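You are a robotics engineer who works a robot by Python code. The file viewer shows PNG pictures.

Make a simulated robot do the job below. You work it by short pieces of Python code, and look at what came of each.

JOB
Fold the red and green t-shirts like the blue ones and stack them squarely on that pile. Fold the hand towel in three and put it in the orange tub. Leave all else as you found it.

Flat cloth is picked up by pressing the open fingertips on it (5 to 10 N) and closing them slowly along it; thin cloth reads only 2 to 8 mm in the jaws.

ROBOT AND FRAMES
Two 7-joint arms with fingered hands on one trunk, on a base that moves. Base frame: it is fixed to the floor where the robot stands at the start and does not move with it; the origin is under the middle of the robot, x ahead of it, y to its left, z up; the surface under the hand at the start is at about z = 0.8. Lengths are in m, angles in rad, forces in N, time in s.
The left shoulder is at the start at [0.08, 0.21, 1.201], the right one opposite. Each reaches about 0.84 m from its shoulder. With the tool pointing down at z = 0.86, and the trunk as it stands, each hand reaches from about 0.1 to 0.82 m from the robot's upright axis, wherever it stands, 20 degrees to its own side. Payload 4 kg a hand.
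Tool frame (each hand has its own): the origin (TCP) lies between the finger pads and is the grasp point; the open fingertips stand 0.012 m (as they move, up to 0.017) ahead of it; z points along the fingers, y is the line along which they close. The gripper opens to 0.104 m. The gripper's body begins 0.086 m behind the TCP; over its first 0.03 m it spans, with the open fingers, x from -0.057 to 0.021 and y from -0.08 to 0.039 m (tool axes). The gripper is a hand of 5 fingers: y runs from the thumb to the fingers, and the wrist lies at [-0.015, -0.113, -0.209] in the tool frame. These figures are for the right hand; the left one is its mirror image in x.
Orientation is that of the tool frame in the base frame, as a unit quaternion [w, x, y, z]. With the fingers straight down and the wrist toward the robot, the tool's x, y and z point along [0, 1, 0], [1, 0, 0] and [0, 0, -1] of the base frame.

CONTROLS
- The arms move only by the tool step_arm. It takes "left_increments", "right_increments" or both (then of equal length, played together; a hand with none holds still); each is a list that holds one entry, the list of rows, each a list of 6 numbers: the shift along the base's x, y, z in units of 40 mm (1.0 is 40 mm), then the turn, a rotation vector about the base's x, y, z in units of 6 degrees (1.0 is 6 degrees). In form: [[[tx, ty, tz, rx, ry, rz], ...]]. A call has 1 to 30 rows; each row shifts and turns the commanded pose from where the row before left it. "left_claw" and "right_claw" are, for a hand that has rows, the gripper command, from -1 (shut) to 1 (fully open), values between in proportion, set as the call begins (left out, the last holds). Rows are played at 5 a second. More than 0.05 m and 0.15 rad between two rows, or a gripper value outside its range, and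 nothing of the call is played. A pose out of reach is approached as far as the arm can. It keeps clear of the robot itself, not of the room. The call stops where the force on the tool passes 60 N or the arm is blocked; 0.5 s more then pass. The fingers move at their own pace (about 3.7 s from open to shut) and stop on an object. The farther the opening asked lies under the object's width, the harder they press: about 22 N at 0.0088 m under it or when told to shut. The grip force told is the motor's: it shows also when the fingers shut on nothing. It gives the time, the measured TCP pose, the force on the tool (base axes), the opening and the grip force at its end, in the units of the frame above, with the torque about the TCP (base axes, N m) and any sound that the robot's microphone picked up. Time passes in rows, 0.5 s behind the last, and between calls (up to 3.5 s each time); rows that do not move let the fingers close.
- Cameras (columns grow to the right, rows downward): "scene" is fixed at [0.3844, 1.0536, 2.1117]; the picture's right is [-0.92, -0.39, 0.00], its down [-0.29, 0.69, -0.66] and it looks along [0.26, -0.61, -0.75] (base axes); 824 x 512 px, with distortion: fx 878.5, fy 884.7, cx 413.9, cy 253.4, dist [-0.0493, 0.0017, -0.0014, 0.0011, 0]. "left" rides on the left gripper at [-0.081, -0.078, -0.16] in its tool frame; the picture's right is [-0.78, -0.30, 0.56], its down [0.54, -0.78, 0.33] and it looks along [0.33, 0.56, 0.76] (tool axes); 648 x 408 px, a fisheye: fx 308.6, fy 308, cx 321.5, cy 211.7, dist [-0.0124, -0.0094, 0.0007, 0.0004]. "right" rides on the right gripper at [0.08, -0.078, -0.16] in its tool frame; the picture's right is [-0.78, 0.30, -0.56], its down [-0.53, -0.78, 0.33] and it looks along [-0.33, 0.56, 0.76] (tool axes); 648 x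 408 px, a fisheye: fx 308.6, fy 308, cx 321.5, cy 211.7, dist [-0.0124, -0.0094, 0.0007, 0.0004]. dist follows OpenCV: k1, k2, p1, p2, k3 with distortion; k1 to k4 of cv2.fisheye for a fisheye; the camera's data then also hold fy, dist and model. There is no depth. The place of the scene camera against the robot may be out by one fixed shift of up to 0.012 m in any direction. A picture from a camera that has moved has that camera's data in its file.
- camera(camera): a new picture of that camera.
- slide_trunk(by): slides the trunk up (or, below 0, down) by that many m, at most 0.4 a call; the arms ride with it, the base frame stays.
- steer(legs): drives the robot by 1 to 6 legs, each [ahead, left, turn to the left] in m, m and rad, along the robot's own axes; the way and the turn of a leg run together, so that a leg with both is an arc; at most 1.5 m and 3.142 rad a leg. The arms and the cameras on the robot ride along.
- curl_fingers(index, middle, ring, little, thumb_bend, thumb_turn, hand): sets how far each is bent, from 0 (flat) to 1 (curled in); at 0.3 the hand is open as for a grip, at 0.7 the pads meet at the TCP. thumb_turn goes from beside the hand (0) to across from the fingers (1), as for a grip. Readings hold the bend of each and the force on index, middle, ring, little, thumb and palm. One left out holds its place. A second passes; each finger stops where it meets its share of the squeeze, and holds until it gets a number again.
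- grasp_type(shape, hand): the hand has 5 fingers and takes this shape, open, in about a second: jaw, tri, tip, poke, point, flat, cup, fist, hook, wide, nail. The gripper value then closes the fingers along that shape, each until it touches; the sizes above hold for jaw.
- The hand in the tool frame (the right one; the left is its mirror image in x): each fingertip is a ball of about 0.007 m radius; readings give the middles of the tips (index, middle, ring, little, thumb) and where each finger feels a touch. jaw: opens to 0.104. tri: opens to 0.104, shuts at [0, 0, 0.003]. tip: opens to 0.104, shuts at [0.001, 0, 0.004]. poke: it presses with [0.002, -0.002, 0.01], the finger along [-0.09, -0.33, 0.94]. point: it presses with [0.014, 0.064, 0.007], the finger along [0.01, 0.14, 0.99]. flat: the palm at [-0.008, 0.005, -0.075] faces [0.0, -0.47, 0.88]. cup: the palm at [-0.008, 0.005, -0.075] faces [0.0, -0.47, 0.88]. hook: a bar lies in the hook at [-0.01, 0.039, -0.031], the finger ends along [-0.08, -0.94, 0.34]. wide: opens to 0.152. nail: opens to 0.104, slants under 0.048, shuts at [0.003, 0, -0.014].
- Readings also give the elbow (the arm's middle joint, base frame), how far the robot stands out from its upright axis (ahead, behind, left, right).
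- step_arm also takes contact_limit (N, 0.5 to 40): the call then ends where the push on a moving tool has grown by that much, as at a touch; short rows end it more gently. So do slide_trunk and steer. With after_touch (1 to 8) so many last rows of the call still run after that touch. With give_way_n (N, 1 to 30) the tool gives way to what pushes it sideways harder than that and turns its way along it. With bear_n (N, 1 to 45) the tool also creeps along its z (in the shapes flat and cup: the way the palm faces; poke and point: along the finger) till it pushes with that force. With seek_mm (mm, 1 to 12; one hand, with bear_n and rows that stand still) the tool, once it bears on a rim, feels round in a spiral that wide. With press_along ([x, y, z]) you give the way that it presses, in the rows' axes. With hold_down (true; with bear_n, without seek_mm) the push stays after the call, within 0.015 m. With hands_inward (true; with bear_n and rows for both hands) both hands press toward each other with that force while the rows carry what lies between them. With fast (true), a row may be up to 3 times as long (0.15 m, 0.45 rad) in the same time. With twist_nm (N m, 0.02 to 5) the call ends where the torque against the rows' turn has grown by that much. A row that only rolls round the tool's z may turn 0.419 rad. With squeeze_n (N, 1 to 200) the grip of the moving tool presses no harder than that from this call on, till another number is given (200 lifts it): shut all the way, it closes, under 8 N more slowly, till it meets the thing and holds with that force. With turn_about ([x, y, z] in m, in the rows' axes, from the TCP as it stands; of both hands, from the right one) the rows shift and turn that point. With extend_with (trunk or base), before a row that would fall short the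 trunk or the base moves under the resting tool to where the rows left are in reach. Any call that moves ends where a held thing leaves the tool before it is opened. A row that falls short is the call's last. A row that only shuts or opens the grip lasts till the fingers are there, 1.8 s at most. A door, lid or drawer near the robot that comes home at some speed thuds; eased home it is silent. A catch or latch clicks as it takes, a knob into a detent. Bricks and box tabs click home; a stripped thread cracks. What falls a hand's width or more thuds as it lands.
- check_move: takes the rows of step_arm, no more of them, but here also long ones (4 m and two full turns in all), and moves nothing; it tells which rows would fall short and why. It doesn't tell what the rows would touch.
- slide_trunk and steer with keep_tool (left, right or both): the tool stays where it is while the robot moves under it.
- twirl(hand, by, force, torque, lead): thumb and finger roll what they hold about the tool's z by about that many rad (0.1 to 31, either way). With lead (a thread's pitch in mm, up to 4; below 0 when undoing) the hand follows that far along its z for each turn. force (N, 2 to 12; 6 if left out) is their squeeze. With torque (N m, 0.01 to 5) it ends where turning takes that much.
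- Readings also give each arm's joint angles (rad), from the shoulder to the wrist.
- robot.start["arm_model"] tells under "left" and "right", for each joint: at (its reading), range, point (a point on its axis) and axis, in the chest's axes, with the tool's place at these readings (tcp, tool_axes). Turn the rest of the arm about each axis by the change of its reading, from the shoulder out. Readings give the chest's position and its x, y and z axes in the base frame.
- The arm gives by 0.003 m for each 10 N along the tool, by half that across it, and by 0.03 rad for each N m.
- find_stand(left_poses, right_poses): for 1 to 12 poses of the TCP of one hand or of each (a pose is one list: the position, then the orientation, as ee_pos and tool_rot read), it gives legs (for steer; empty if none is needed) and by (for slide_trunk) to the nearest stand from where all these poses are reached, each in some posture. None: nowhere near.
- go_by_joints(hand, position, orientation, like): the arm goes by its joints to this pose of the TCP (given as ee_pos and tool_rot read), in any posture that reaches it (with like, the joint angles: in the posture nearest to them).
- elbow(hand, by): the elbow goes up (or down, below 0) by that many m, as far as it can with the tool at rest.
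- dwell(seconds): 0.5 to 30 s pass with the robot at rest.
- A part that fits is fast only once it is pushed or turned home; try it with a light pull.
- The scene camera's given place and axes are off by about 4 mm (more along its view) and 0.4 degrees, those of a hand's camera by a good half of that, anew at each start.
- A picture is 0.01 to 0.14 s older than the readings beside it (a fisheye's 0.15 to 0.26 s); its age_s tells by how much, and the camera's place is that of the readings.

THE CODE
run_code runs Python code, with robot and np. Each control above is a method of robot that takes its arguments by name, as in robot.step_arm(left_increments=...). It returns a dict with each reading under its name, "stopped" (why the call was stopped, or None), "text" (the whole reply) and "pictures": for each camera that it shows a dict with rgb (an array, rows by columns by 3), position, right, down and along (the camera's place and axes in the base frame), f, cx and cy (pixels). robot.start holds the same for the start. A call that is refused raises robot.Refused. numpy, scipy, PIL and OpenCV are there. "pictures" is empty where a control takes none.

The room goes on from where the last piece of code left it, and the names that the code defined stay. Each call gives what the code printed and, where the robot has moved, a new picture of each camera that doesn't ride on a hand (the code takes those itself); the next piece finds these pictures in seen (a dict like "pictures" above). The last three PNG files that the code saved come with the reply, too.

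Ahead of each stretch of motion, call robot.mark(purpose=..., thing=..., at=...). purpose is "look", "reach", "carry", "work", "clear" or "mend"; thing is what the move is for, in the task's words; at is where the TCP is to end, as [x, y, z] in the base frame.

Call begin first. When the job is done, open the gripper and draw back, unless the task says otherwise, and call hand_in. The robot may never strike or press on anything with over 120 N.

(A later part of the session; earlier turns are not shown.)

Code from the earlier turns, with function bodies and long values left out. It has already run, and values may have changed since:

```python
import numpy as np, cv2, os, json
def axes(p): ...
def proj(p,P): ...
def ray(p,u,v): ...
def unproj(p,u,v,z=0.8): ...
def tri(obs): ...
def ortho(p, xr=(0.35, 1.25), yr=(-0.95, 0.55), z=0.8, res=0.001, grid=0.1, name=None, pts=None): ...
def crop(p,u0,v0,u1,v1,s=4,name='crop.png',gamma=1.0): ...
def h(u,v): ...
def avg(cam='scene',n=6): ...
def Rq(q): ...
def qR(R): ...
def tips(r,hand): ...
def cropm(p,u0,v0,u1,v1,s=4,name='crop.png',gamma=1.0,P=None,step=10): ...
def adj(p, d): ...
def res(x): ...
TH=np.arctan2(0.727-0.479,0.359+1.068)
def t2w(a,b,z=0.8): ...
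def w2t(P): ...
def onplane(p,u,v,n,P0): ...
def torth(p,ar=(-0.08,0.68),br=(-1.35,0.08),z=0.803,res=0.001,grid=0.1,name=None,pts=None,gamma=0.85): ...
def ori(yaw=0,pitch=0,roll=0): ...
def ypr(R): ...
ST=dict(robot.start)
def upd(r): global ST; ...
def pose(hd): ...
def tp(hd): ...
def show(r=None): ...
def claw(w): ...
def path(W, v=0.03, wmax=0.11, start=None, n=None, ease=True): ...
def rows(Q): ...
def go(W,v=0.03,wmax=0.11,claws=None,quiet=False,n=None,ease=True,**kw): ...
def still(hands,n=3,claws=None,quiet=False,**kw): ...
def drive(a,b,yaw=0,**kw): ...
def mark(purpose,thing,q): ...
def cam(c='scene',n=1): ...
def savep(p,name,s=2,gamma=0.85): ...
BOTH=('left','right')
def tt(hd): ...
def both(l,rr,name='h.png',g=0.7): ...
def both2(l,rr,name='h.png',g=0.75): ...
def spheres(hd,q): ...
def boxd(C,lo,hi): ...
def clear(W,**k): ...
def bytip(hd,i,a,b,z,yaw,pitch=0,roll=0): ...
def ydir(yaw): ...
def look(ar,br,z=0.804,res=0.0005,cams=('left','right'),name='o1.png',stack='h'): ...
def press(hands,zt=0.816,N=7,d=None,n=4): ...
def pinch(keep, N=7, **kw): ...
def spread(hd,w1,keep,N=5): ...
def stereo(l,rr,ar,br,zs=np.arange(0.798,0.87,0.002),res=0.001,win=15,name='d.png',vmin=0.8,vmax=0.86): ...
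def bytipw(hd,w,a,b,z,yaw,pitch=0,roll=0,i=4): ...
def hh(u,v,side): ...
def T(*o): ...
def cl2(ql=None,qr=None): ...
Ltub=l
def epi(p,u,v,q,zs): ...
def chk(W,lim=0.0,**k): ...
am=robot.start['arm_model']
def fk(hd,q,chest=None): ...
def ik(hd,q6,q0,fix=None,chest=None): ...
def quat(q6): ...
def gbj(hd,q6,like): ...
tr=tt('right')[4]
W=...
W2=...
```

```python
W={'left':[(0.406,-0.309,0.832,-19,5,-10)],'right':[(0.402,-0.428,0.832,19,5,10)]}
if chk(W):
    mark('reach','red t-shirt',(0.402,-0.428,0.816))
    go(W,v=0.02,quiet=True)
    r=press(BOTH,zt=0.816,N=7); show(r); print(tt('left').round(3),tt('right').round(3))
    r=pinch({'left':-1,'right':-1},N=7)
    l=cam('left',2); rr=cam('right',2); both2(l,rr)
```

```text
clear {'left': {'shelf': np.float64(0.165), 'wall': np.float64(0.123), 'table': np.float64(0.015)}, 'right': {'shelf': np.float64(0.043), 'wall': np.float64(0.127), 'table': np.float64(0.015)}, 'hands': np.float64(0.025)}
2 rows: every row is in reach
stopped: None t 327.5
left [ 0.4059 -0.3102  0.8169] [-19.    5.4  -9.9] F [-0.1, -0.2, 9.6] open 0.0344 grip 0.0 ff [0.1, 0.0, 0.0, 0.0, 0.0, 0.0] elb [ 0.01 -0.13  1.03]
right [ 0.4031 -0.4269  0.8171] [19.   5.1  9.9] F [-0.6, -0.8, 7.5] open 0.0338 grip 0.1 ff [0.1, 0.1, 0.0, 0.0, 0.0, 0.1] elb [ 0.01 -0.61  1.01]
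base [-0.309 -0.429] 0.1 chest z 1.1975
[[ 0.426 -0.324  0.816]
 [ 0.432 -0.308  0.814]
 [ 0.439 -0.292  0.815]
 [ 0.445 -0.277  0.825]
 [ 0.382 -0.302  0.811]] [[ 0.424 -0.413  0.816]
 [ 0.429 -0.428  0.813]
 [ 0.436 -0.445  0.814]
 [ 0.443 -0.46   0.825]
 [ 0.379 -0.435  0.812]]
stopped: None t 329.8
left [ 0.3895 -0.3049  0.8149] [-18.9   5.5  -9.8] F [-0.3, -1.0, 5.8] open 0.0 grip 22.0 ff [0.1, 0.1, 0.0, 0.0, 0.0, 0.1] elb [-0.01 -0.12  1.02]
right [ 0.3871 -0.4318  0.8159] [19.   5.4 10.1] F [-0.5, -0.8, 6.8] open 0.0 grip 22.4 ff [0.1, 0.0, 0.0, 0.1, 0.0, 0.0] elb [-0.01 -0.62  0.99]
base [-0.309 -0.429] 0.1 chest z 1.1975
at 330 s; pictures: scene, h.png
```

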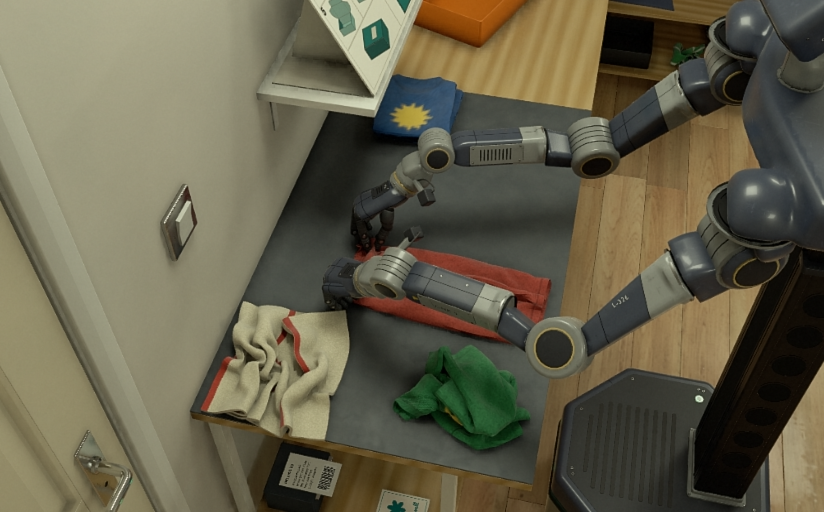

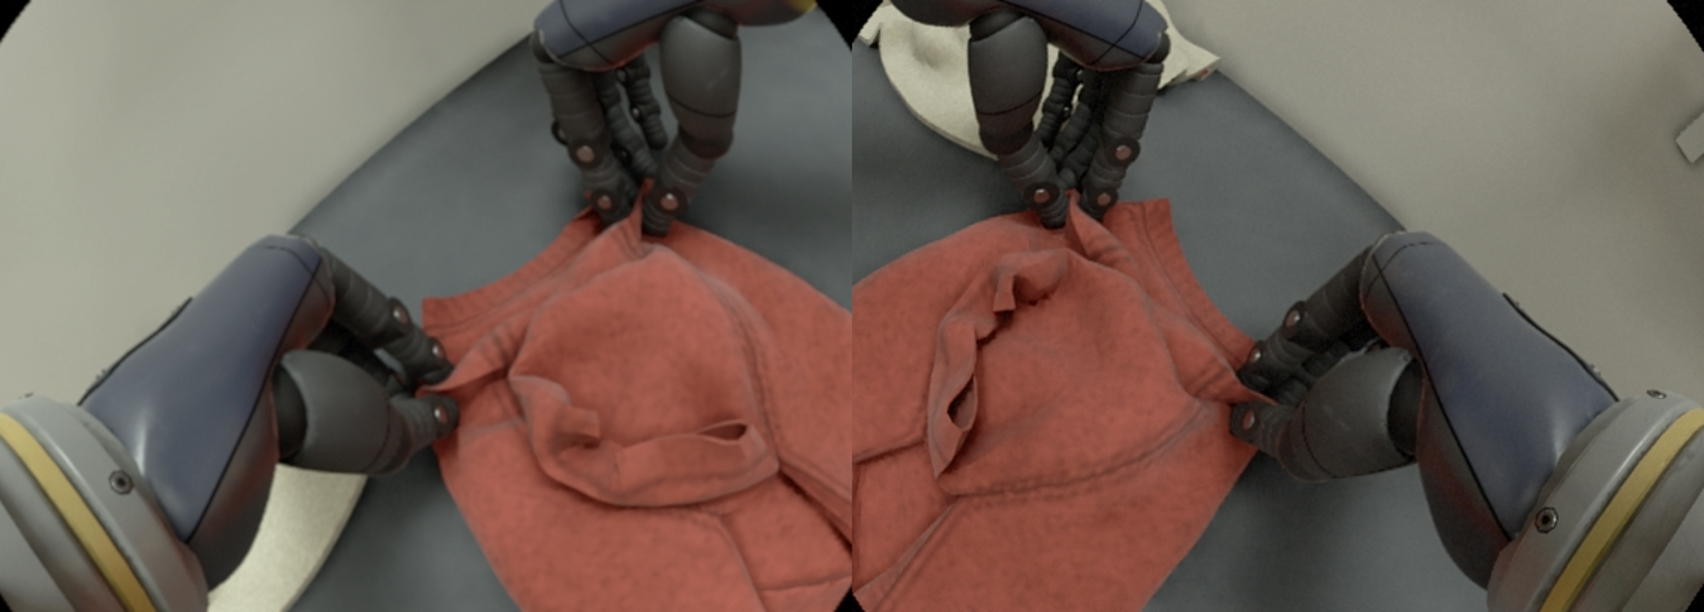

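```python
W={'left':[(0.375,-0.303,0.875,-19,4,-11),(0.31,-0.299,0.945,-19,0,-13),(0.215,-0.294,0.962,-19,-7,-15),(0.11,-0.288,0.915,-18,-14,-17),(0.052,-0.285,0.84,-18,-18,-18)],
   'right':[(0.373,-0.431,0.875,19,4,11),(0.31,-0.428,0.945,19,0,13),(0.217,-0.424,0.962,19,-7,15),(0.113,-0.419,0.915,18,-14,17),(0.056,-0.417,0.84,18,-18,18)]}
if chk(W):
    mark('work','red t-shirt',W['right'][-1])
    go(W,v=0.028)
    print(ST['left_joint angles'],ST['right_joint angles'])
    l=cam('left',2); rr=cam('right',2); s=cam('scene',2); both2(l,rr)
    torth(s,ar=(-0.08,0.35),br=(-0.6,-0.15),z=0.82,res=0.0005,grid=0.05,gamma=0.7,name='o2.png');
```

```text
clear {'left': {'shelf': np.float64(0.168), 'wall': np.float64(0.139), 'table': np.float64(-0.002)}, 'right': {'shelf': np.float64(0.043), 'wall': np.float64(0.142), 'table': np.float64(-0.002)}, 'hands': np.float64(0.033)}
18 rows: every row is in reach
stopped: None t 334.7
left [ 0.052  -0.2849  0.8371] [-18.  -18.  -17.9] F [-0.6, -0.3, -0.1] open 0.0 grip 21.6 ff [0.0, 0.0, 0.0, 0.0, 0.0, 0.0] elb [-0.21 -0.06  0.94]
right [ 0.0553 -0.4176  0.8346] [ 18.2 -18.2  17.6] F [-0.4, -0.7, 2.1] open 0.0 grip 21.9 ff [0.0, 0.1, 0.1, 0.1, 0.0, 0.0] elb [-0.19 -0.64  0.9 ]
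base [-0.309 -0.429] 0.1 chest z 1.1985
[1.368, 0.55, -1.606, 1.991, 0.78, -1.522, 0.319] [-0.178, 0.194, -0.337, 1.866, 0.234, -1.649, 0.417]
at 335 s; pictures: scene, h.png, o2.png
```

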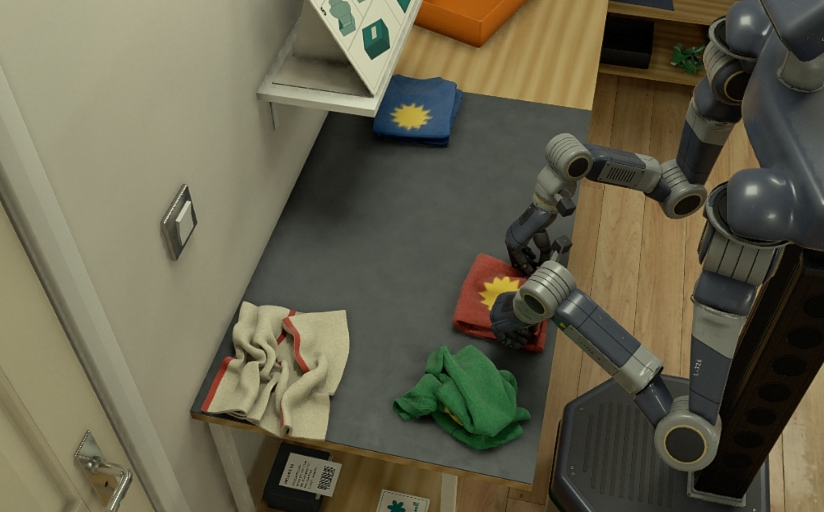

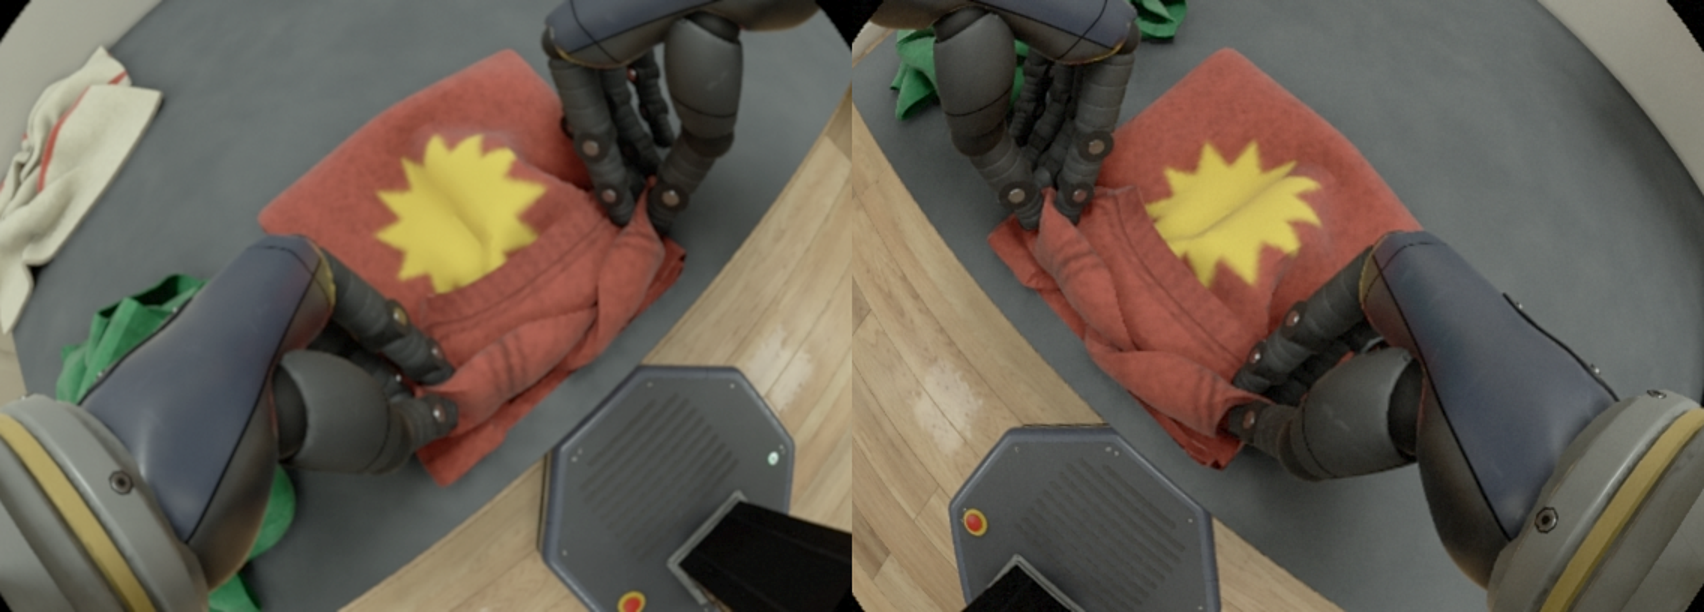

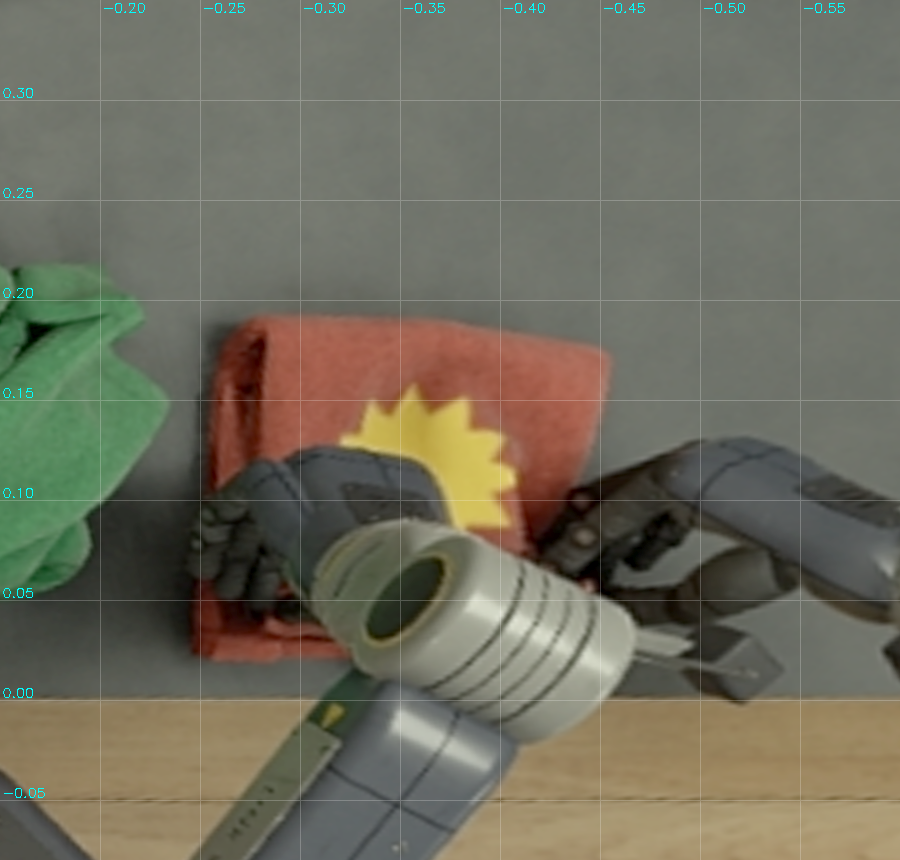

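```python
print(tt('left').round(3),tt('right').round(3))
W={'left':[(0.072,-0.291,0.852,-18,-18,-17)],'right':[(0.075,-0.411,0.852,18,-18,17)]}
if chk(W):
    mark('work','red t-shirt',W['right'][-1])
    go(W,n=8,ease=False,claws={'left':claw(0.045),'right':claw(0.045)})
    print(tt('left').round(3),tt('right').round(3))
    l=cam('left',2); rr=cam('right',2); s=cam('scene',2); both2(l,rr)
```

```text
[[ 0.057 -0.295  0.831]
 [ 0.052 -0.273  0.831]
 [ 0.057 -0.258  0.829]
 [ 0.067 -0.242  0.836]
 [ 0.047 -0.285  0.836]] [[ 0.056 -0.409  0.831]
 [ 0.062 -0.425  0.825]
 [ 0.061 -0.442  0.826]
 [ 0.071 -0.459  0.832]
 [ 0.046 -0.418  0.834]]
clear {'left': {'shelf': np.float64(0.34), 'wall': np.float64(0.44), 'table': np.float64(0.013)}, 'right': {'shelf': np.float64(0.262), 'wall': np.float64(0.437), 'table': np.float64(0.01)}, 'hands': np.float64(0.018)}
2 rows: every row is in reach
stopped: None t 337.6
left [ 0.0715 -0.2899  0.8524] [-17.9 -18.3 -17.4] F [-1.5, -0.7, -0.3] open 0.0462 grip 0.0 ff [0.0, 0.0, 0.0, 0.0, 0.1, 0.0] elb [-0.18 -0.06  0.95]
right [ 0.0749 -0.4115  0.8514] [ 18.2 -18.3  17.6] F [-0.1, -2.0, 0.3] open 0.045 grip 0.0 ff [0.1, 0.0, 0.0, 0.1, 0.0, 0.0] elb [-0.16 -0.64  0.91]
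base [-0.309 -0.429] 0.1 chest z 1.1985
[[ 0.095 -0.305  0.842]
 [ 0.099 -0.29   0.836]
 [ 0.104 -0.272  0.835]
 [ 0.114 -0.257  0.842]
 [ 0.042 -0.282  0.86 ]] [[ 0.098 -0.396  0.841]
 [ 0.102 -0.413  0.836]
 [ 0.109 -0.429  0.834]
 [ 0.117 -0.444  0.84 ]
 [ 0.046 -0.42   0.858]]
at 338 s; pictures: scene, h.png
```

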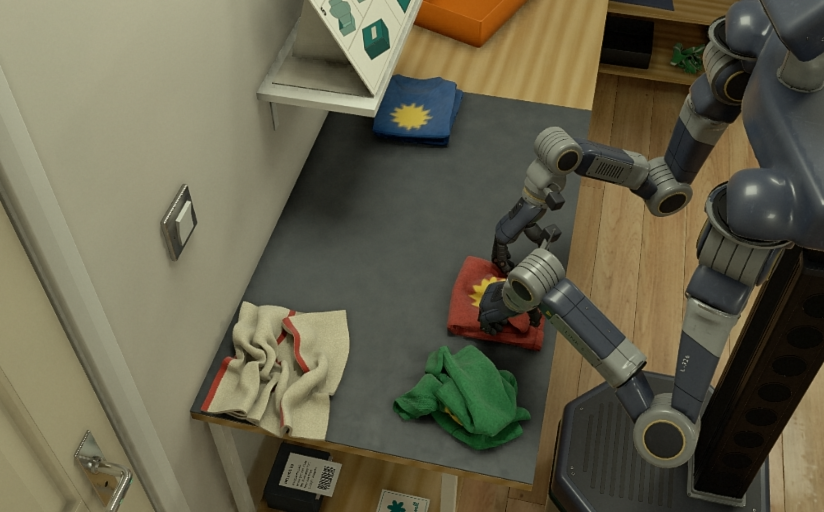

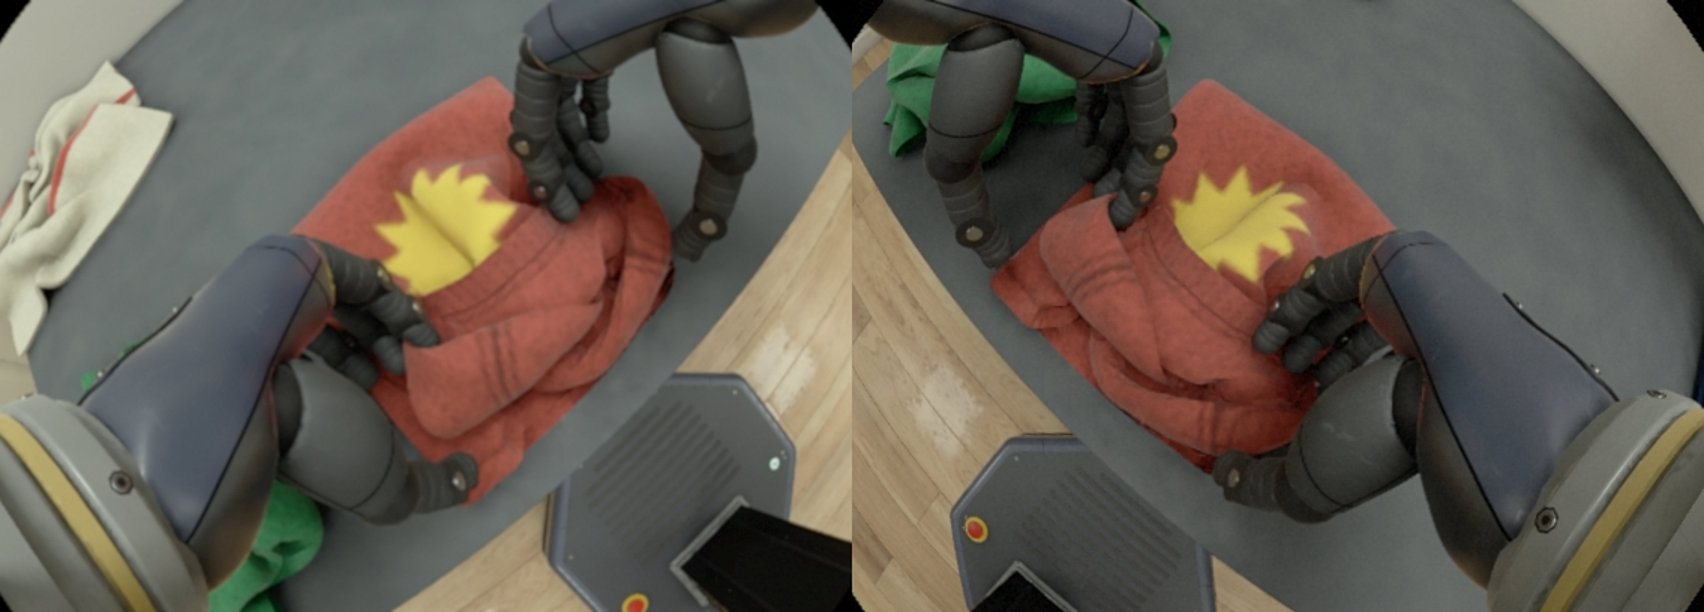

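```python
mark('work','red t-shirt',(-0.035,-0.411,0.851))
drive(-0.419,-0.429,0)
l=cam('left',2); rr=cam('right',2); s=cam('scene',2); both2(l,rr)
torth(s,ar=(-0.08,0.35),br=(-0.6,-0.15),z=0.82,res=0.0005,grid=0.05,gamma=0.7,name='o2.png');
```

```text
stopped: None t 343.2
left [-0.0368 -0.2898  0.8518] [-17.8 -18.2 -17.4] F [-0.2, 0.4, -0.2] open 0.0462 grip 0.1 ff [0.0, 0.1, 0.0, 0.1, 0.1, 0.0] elb [-0.29 -0.06  0.95]
right [-0.033  -0.411   0.8514] [ 18.2 -18.3  17.6] F [0.6, -0.8, 0.7] open 0.0453 grip 0.0 ff [0.0, 0.0, 0.1, 0.0, 0.0, 0.0] elb [-0.27 -0.63  0.91]
base [-0.415 -0.433] -0.0 chest z 1.1985
at 344 s; pictures: scene, h.png, o2.png
```

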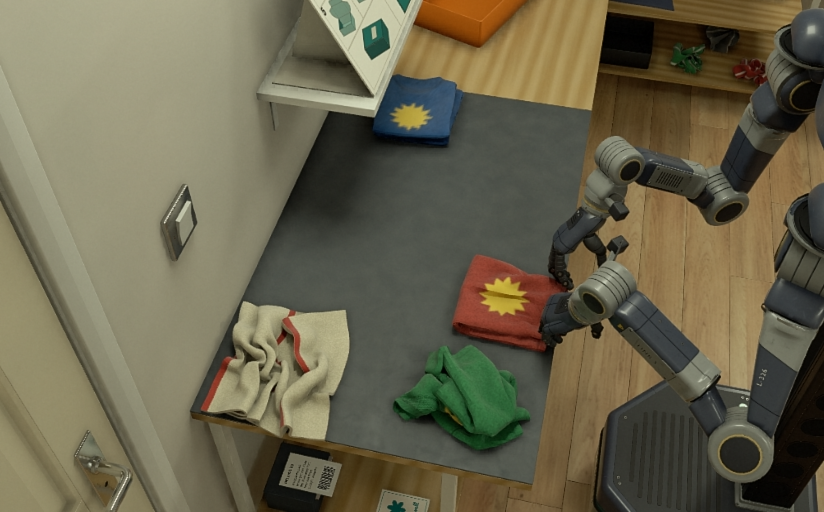

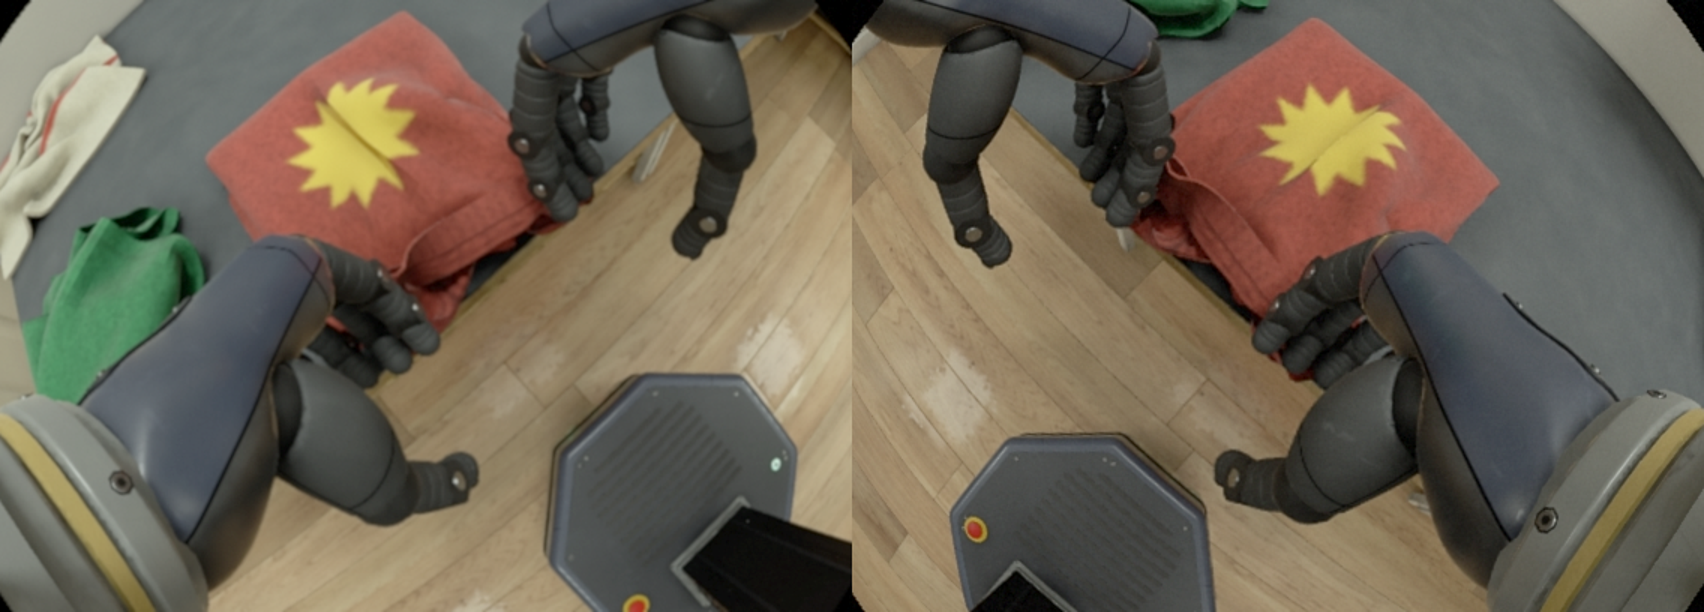

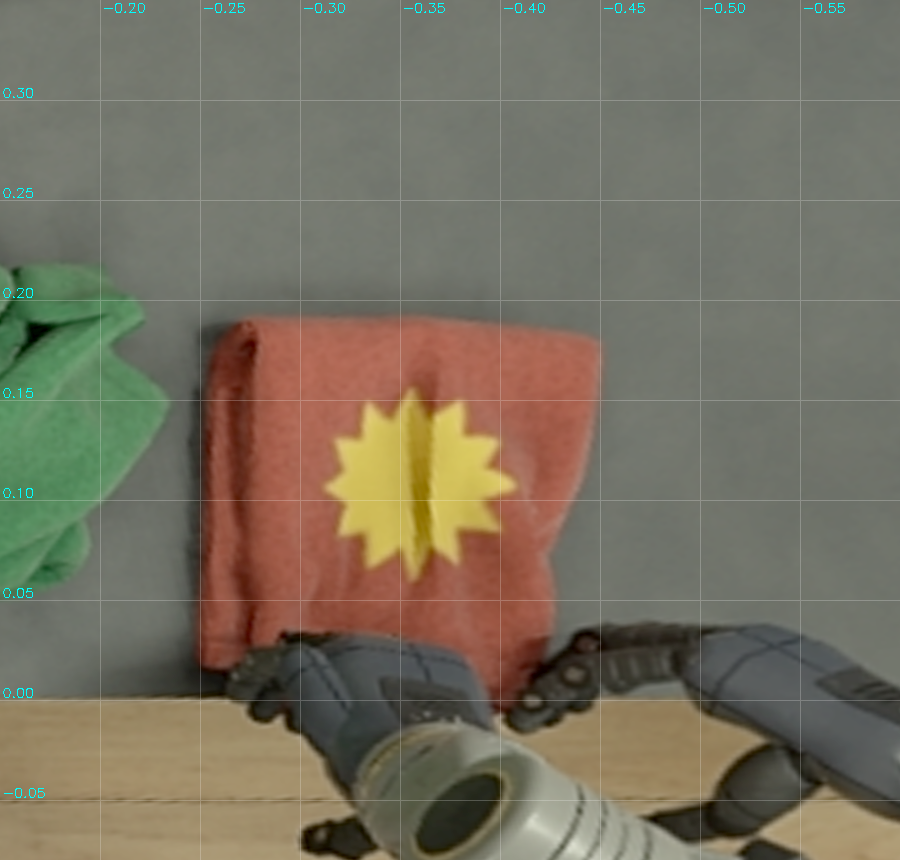

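```python
cropm(Ltub,170,0,350,180,6,'c1.png',0.8)
cropm(s,400,0,540,60,10,'c2.png',0.8)
print(w2t(Ltub['position']))
torth(Ltub,ar=(0.1,0.62),br=(-1.6,-1.0),z=0.80,res=0.0006,grid=0.05,gamma=0.8,name='o1.png');
```

```text
[ 0.18573304 -0.87849463  1.02872594]
at 344 s; pictures: c1.png, c2.png, o1.png
```

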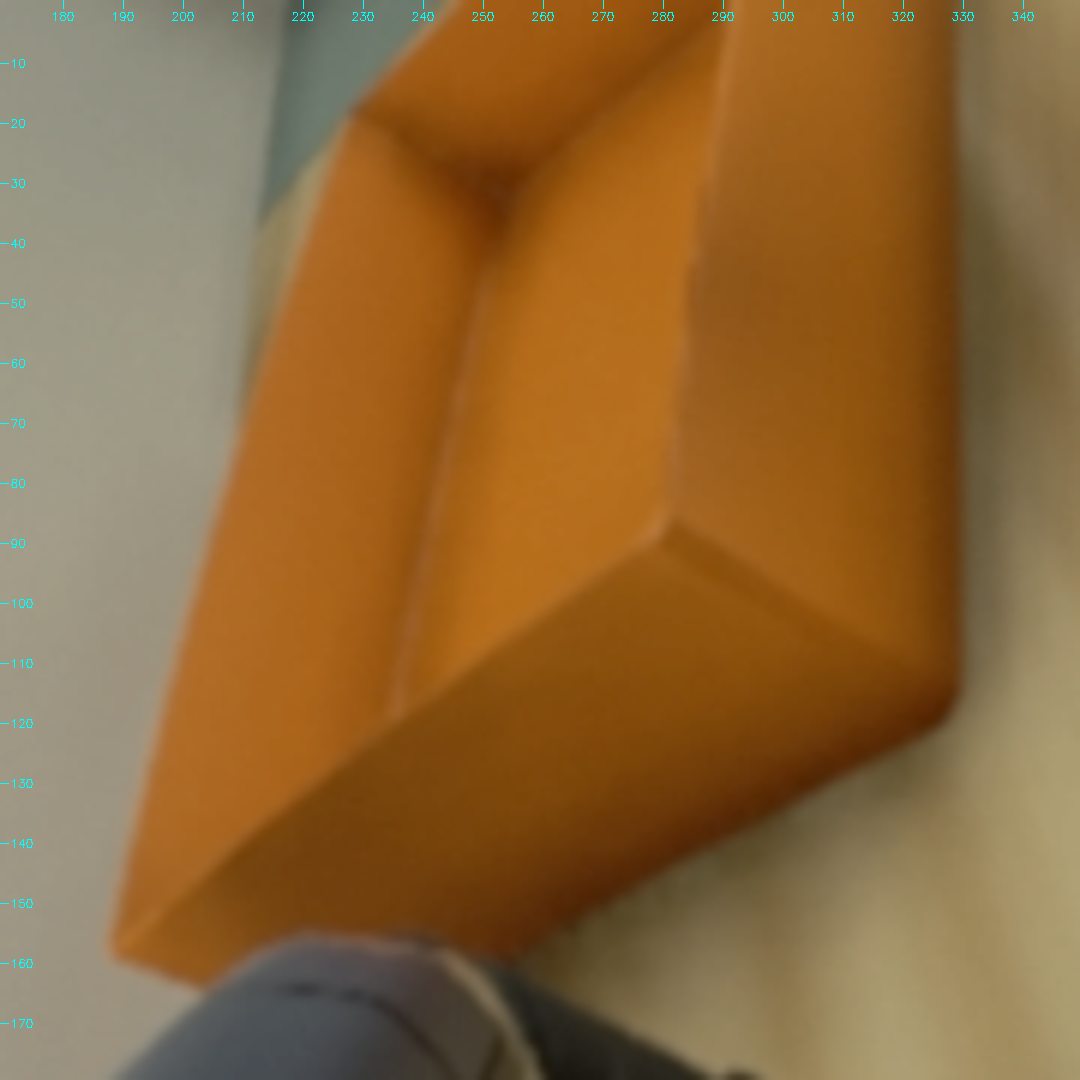

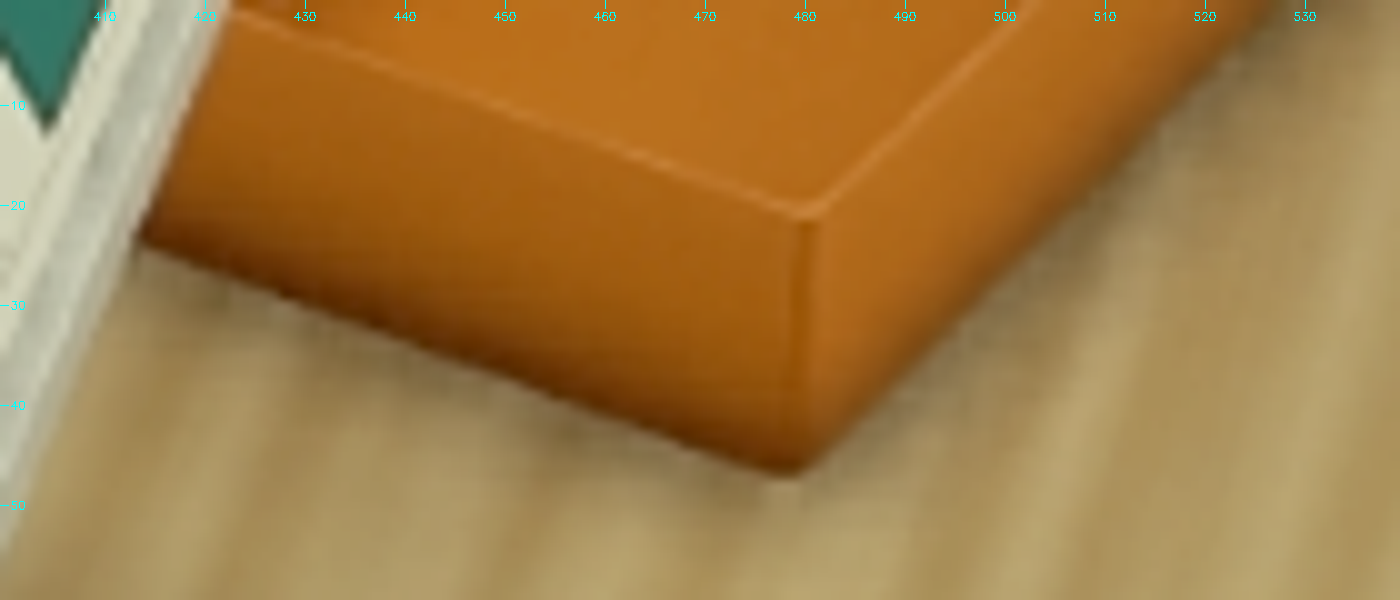

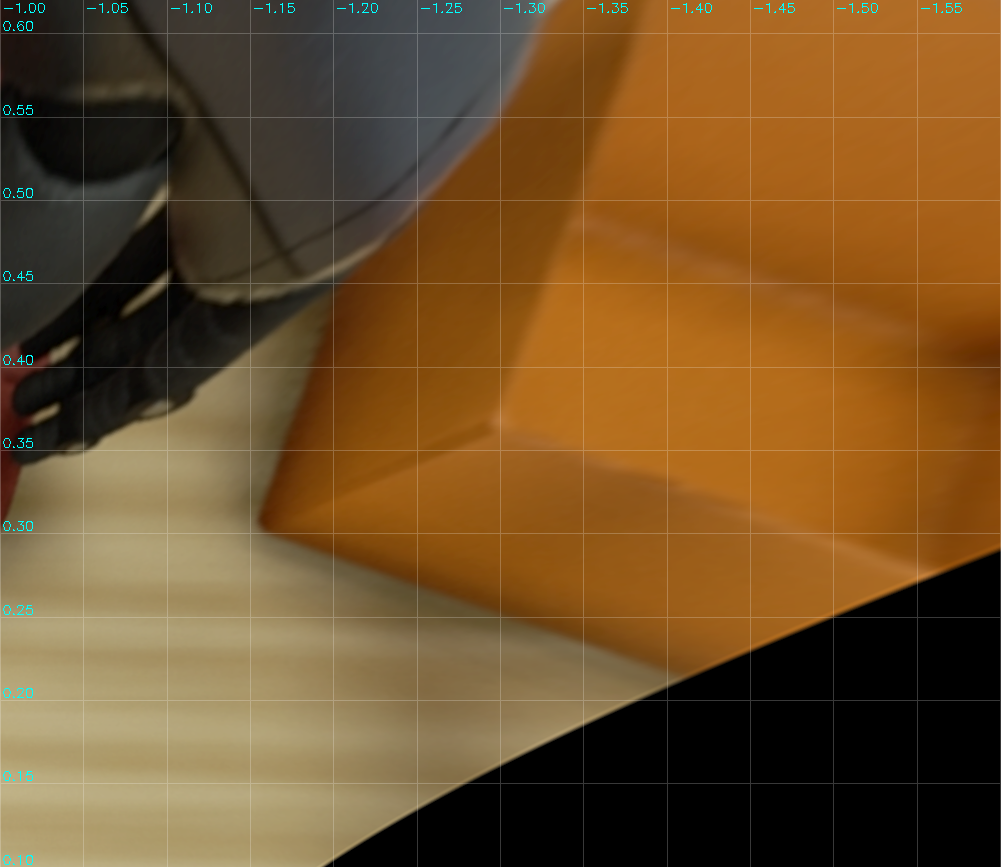

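```python
X,e=T((Ltub,281,86),(s,480,20.5)); print('near-left rim',X,e); zr=X[2]
for nm,uv in dict(farleft=(188,157),farright=(228.5,18),nearedge=(292,0),rightedge=(244,0)).items(): print(nm,w2t(unproj(Ltub,*uv,zr)).round(3))
def chest_at(a,b,yaw,z=1.2):
    h=TH+np.radians(yaw); p=t2w(a,b,z)+0.006*np.array([np.cos(h),np.sin(h),0]); return p,np.array([[np.cos(h),np.sin(h),0],[-np.sin(h),np.cos(h),0],[0,0,1]])
def iktest(hd,Q,ch,j1s=(-0.6,-0.3,0,0.3,0.6,0.9)):
    for q6 in Q:
        out=[]
        for j1 in j1s:
            q,e=ik(hd,q6,np.array(am[hd]['at']),fix=(0,j1),chest=ch)
            if e<0.003: out.append((j1,q))
        if out:
            rg=np.array(am[hd]['range']); mg=[np.min(np.minimum(q-rg[:,0],rg[:,1]-q)) for _,q in out]; q=out[int(np.argmax(mg))][1]
            print(hd,q6,[o[0] for o in out],q.round(2),w2t(fk(hd,q,ch)[2][3]).round(2))
        else:
            q,e=ik(hd,q6,np.array(am[hd]['at']),chest=ch); print(hd,q6,'free',round(e,3),q.round(2))
LL=[(0.332,-1.0,1.02,35,25,-15),(0.332,-0.96,0.99,35,25,-15),(0.332,-0.90,0.955,35,22,-15),(0.332,-0.84,0.905,35,16,-12),(0.332,-0.79,0.858,35,8,-10)]
RR=[(0.457,-1.0,1.02,88,58,0),(0.457,-0.96,0.99,88,58,0),(0.457,-0.90,0.955,88,52,0),(0.457,-0.84,0.905,88,42,0),(0.457,-0.79,0.858,88,28,0)]
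for a,b in zip(LL,RR): print(cl2(a,b))
ch=chest_at(-0.20,-1.05,25); iktest('left',LL,ch); iktest('right',RR,ch)
```

```text
near-left rim [ 0.3039 -1.1582  0.8753] [0.0009, 0.0009]
farleft [ 0.528 -1.242  0.875]
farright [ 0.404 -1.6    0.875]
nearedge [ 0.246 -1.333  0.875]
rightedge [ 0.346 -1.596  0.875]
[0.025 0.239 0.043 0.071 0.091 5.    5.   ]
[0.039 0.239 0.025 0.071 0.091 5.    5.   ]
[0.066 0.237 0.038 0.071 0.087 5.    5.   ]
[0.093 0.231 0.076 0.071 0.079 5.    5.   ]
[0.096 0.224 0.047 0.07  0.058 4.    4.   ]
left (0.332, -1.0, 1.02, 35, 25, -15) [-0.6, -0.3] [-0.6   0.82 -0.63  1.45 -0.51 -1.58  1.24] [-0.01 -0.85  0.98]
left (0.332, -0.96, 0.99, 35, 25, -15) [-0.6, -0.3] [-0.6   0.66 -0.46  1.52 -0.6  -1.44  1.14] [-0.04 -0.84  0.95]
left (0.332, -0.9, 0.955, 35, 22, -15) [-0.6, -0.3, 0] [-0.6   0.52 -0.22  1.58 -0.58 -1.28  0.98] [-0.08 -0.84  0.93]
left (0.332, -0.84, 0.905, 35, 16, -12) [-0.6, -0.3, 0] [-0.6   0.47  0.    1.53 -0.49 -1.18  0.8 ] [-0.1  -0.84  0.92]
left (0.332, -0.79, 0.858, 35, 8, -10) [-0.6, -0.3, 0, 0.3] [-0.6   0.5   0.22  1.41 -0.38 -1.14  0.6 ] [-0.09 -0.85  0.93]
right (0.457, -1.0, 1.02, 88, 58, 0) [0.3, 0.6, 0.9] [ 0.6   0.82 -0.22  0.87  1.82 -1.52 -1.46] [ 0.17 -1.24  0.98]
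right (0.457, -0.96, 0.99, 88, 58, 0) [0, 0.3, 0.6] [ 0.6   0.82 -0.44  0.81  1.97 -1.39 -1.58] [ 0.17 -1.25  0.98]
right (0.457, -0.9, 0.955, 88, 52, 0) [0, 0.3, 0.6] [ 0.3   0.81 -0.01  0.74  1.56 -1.39 -1.58] [ 0.17 -1.18  0.98]
right (0.457, -0.84, 0.905, 88, 42, 0) [0, 0.3] [ 0.3   0.9  -0.45  0.59  1.77 -1.14 -1.61] [ 0.19 -1.18  1.  ]
right (0.457, -0.79, 0.858, 88, 28, 0) [0] [-0.    1.03  0.16  0.33  1.04 -1.11 -1.59] [ 0.19 -1.1   1.03]
at 344 s; pictures: none, as the robot has not moved
```

```python
W={'left':[(-0.02,-0.285,0.89,-24,-15,-15),(0.09,-0.286,0.905,-36,-8,-11),(0.164,-0.292,0.872,-45,-6,-8)],
   'right':[(-0.018,-0.415,0.89,15,-15,15),(0.09,-0.415,0.905,9,-8,13),(0.164,-0.413,0.872,4,-6,12)]}
print(cl2((0.164,-0.292,0.82,-45,-6,-8),(0.164,-0.413,0.82,4,-6,12)))
if chk(W):
    mark('reach','red t-shirt',W['right'][-1])
    go(W,v=0.03,claws={'left':claw(0.04),'right':claw(0.04)})
    l=cam('left',2); rr=cam('right',2); s=cam('scene',2); both2(l,rr)
    look((-0.05,0.25),(-0.50,-0.2),z=0.826,res=0.0004)
```

```text
[0.286 0.359 0.235 0.36  0.026 4.    4.   ]
clear {'left': {'shelf': np.float64(0.259), 'wall': np.float64(0.359), 'table': np.float64(0.028)}, 'right': {'shelf': np.float64(0.202), 'wall': np.float64(0.36), 'table': np.float64(0.027)}, 'hands': np.float64(0.021)}
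9 rows: every row is in reach
stopped: None t 346.1
left [ 0.1638 -0.2925  0.8724] [-44.9  -5.8  -7.9] F [-0.1, -1.1, 0.3] open 0.0403 grip 0.0 ff [0.0, 0.0, 0.1, 0.0, 0.1, 0.0] elb [-0.14 -0.07  1.03]
right [ 0.1635 -0.4128  0.8719] [ 4.1 -5.9 12. ] F [-0.5, -0.9, 0.3] open 0.0397 grip 0.1 ff [0.1, 0.1, 0.0, 0.1, 0.0, 0.0] elb [-0.16 -0.61  0.95]
base [-0.414 -0.433] -0.0 chest z 1.198
at 346 s; pictures: scene, h.png, o1.png
```

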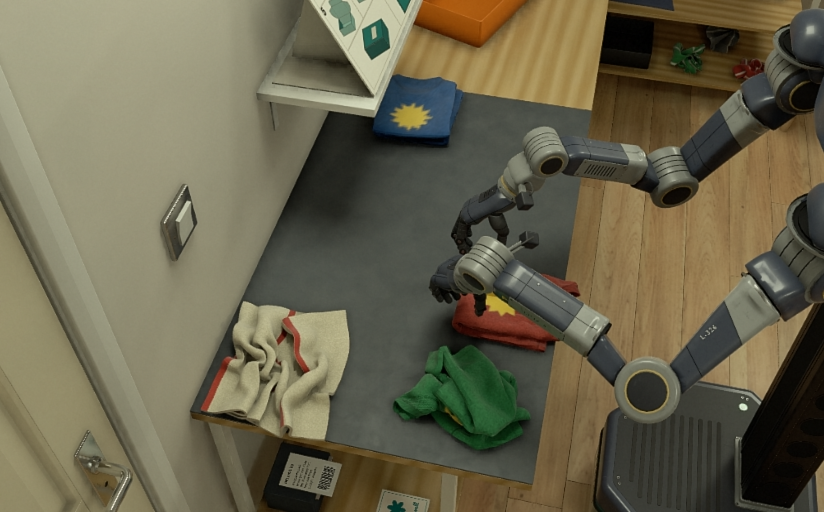

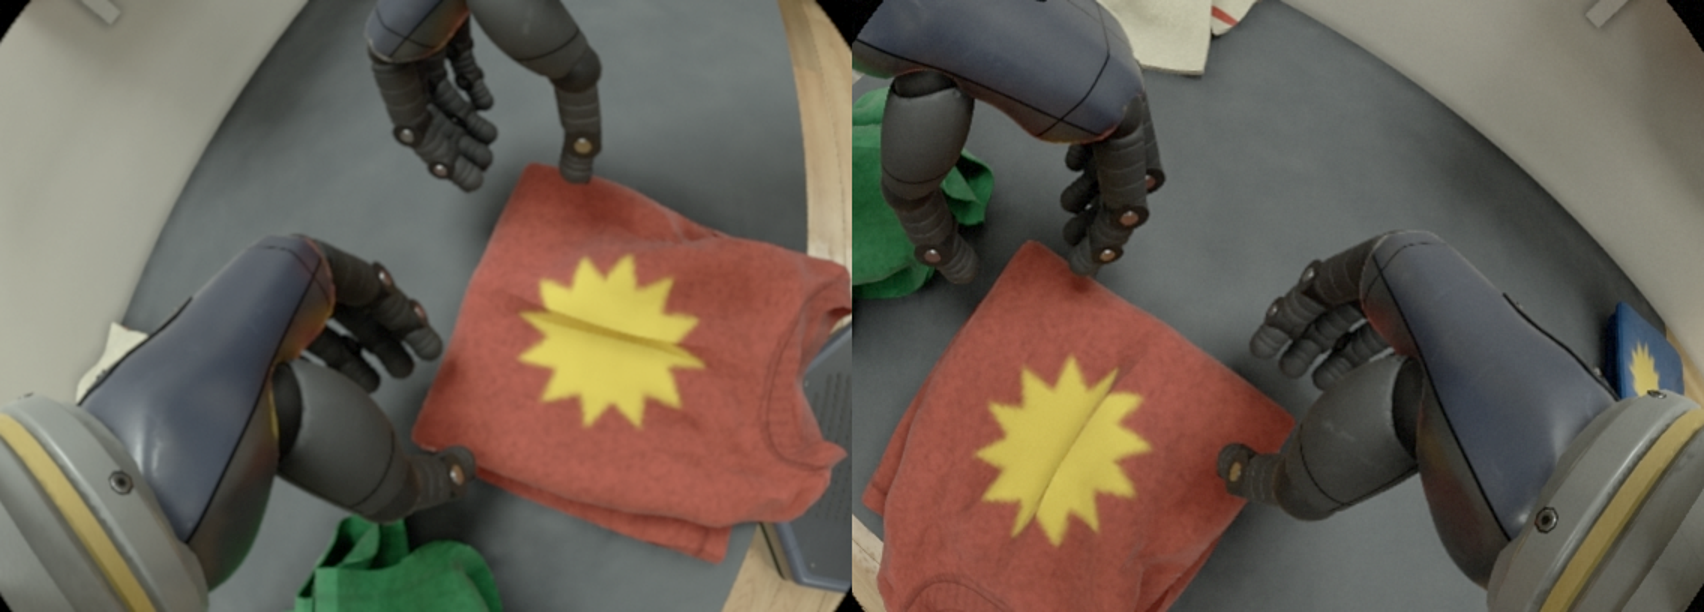

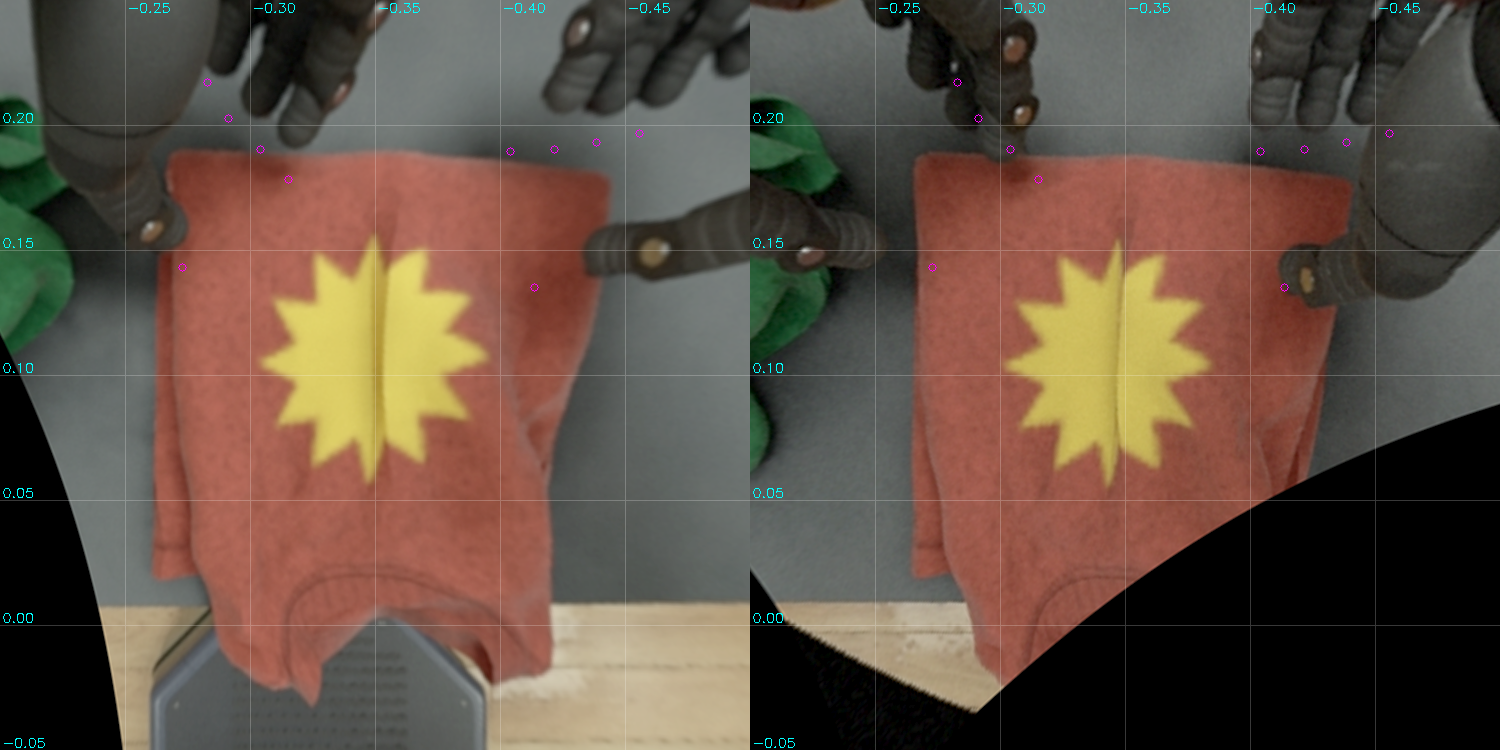

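```python
W={'left':[(0.168,-0.297,0.838,-45,-6,-8)],'right':[(0.163,-0.417,0.838,4,-6,12)]}
mark('reach','red t-shirt',(0.163,-0.417,0.82))
go(W,v=0.02,quiet=True)
r=press(BOTH,zt=0.82,N=6); show(r); print(tt('left').round(3),tt('right').round(3))
r=pinch({'left':-1,'right':-1},N=6)
l=cam('left',2); rr=cam('right',2); both2(l,rr)
look((-0.05,0.25),(-0.50,-0.2),z=0.826,res=0.0004)
```

```text
stopped: None t 349.5
left [ 0.1684 -0.2969  0.8201] [-44.9  -5.9  -7.8] F [-0.4, 0.5, 6.2] open 0.0381 grip 0.1 ff [0.0, 0.0, 0.1, 0.0, 0.1, 0.0] elb [-0.14 -0.08  1.02]
right [ 0.1635 -0.4158  0.8169] [ 4.2 -5.7 12. ] F [-0.5, -0.8, 5.7] open 0.0406 grip 0.0 ff [0.0, 1.4, 0.6, 0.0, 0.0, 0.0] elb [-0.18 -0.62  0.94]
base [-0.414 -0.433] -0.0 chest z 1.1994
[[ 0.182 -0.319  0.814]
 [ 0.194 -0.308  0.812]
 [ 0.207 -0.296  0.814]
 [ 0.222 -0.287  0.823]
 [ 0.148 -0.277  0.82 ]] [[ 0.19  -0.407  0.811]
 [ 0.19  -0.424  0.809]
 [ 0.192 -0.441  0.809]
 [ 0.197 -0.458  0.817]
 [ 0.135 -0.417  0.817]]
stopped: None t 352.3
left [ 0.1547 -0.2847  0.8183] [-45.   -6.   -7.9] F [-0.1, -4.1, 4.8] open 0.0006 grip 22.7 ff [0.0, 0.0, 0.1, 0.1, 0.0, 0.0] elb [-0.16 -0.07  1.01]
right [ 0.143  -0.4154  0.8185] [ 4.2 -5.7 12.3] F [1.2, 4.1, 8.0] open 0.0 grip 22.0 ff [0.0, 0.0, 0.0, 0.1, 0.0, 0.0] elb [-0.2  -0.62  0.93]
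base [-0.414 -0.433] -0.0 chest z 1.1995
at 353 s; pictures: scene, h.png, o1.png
```

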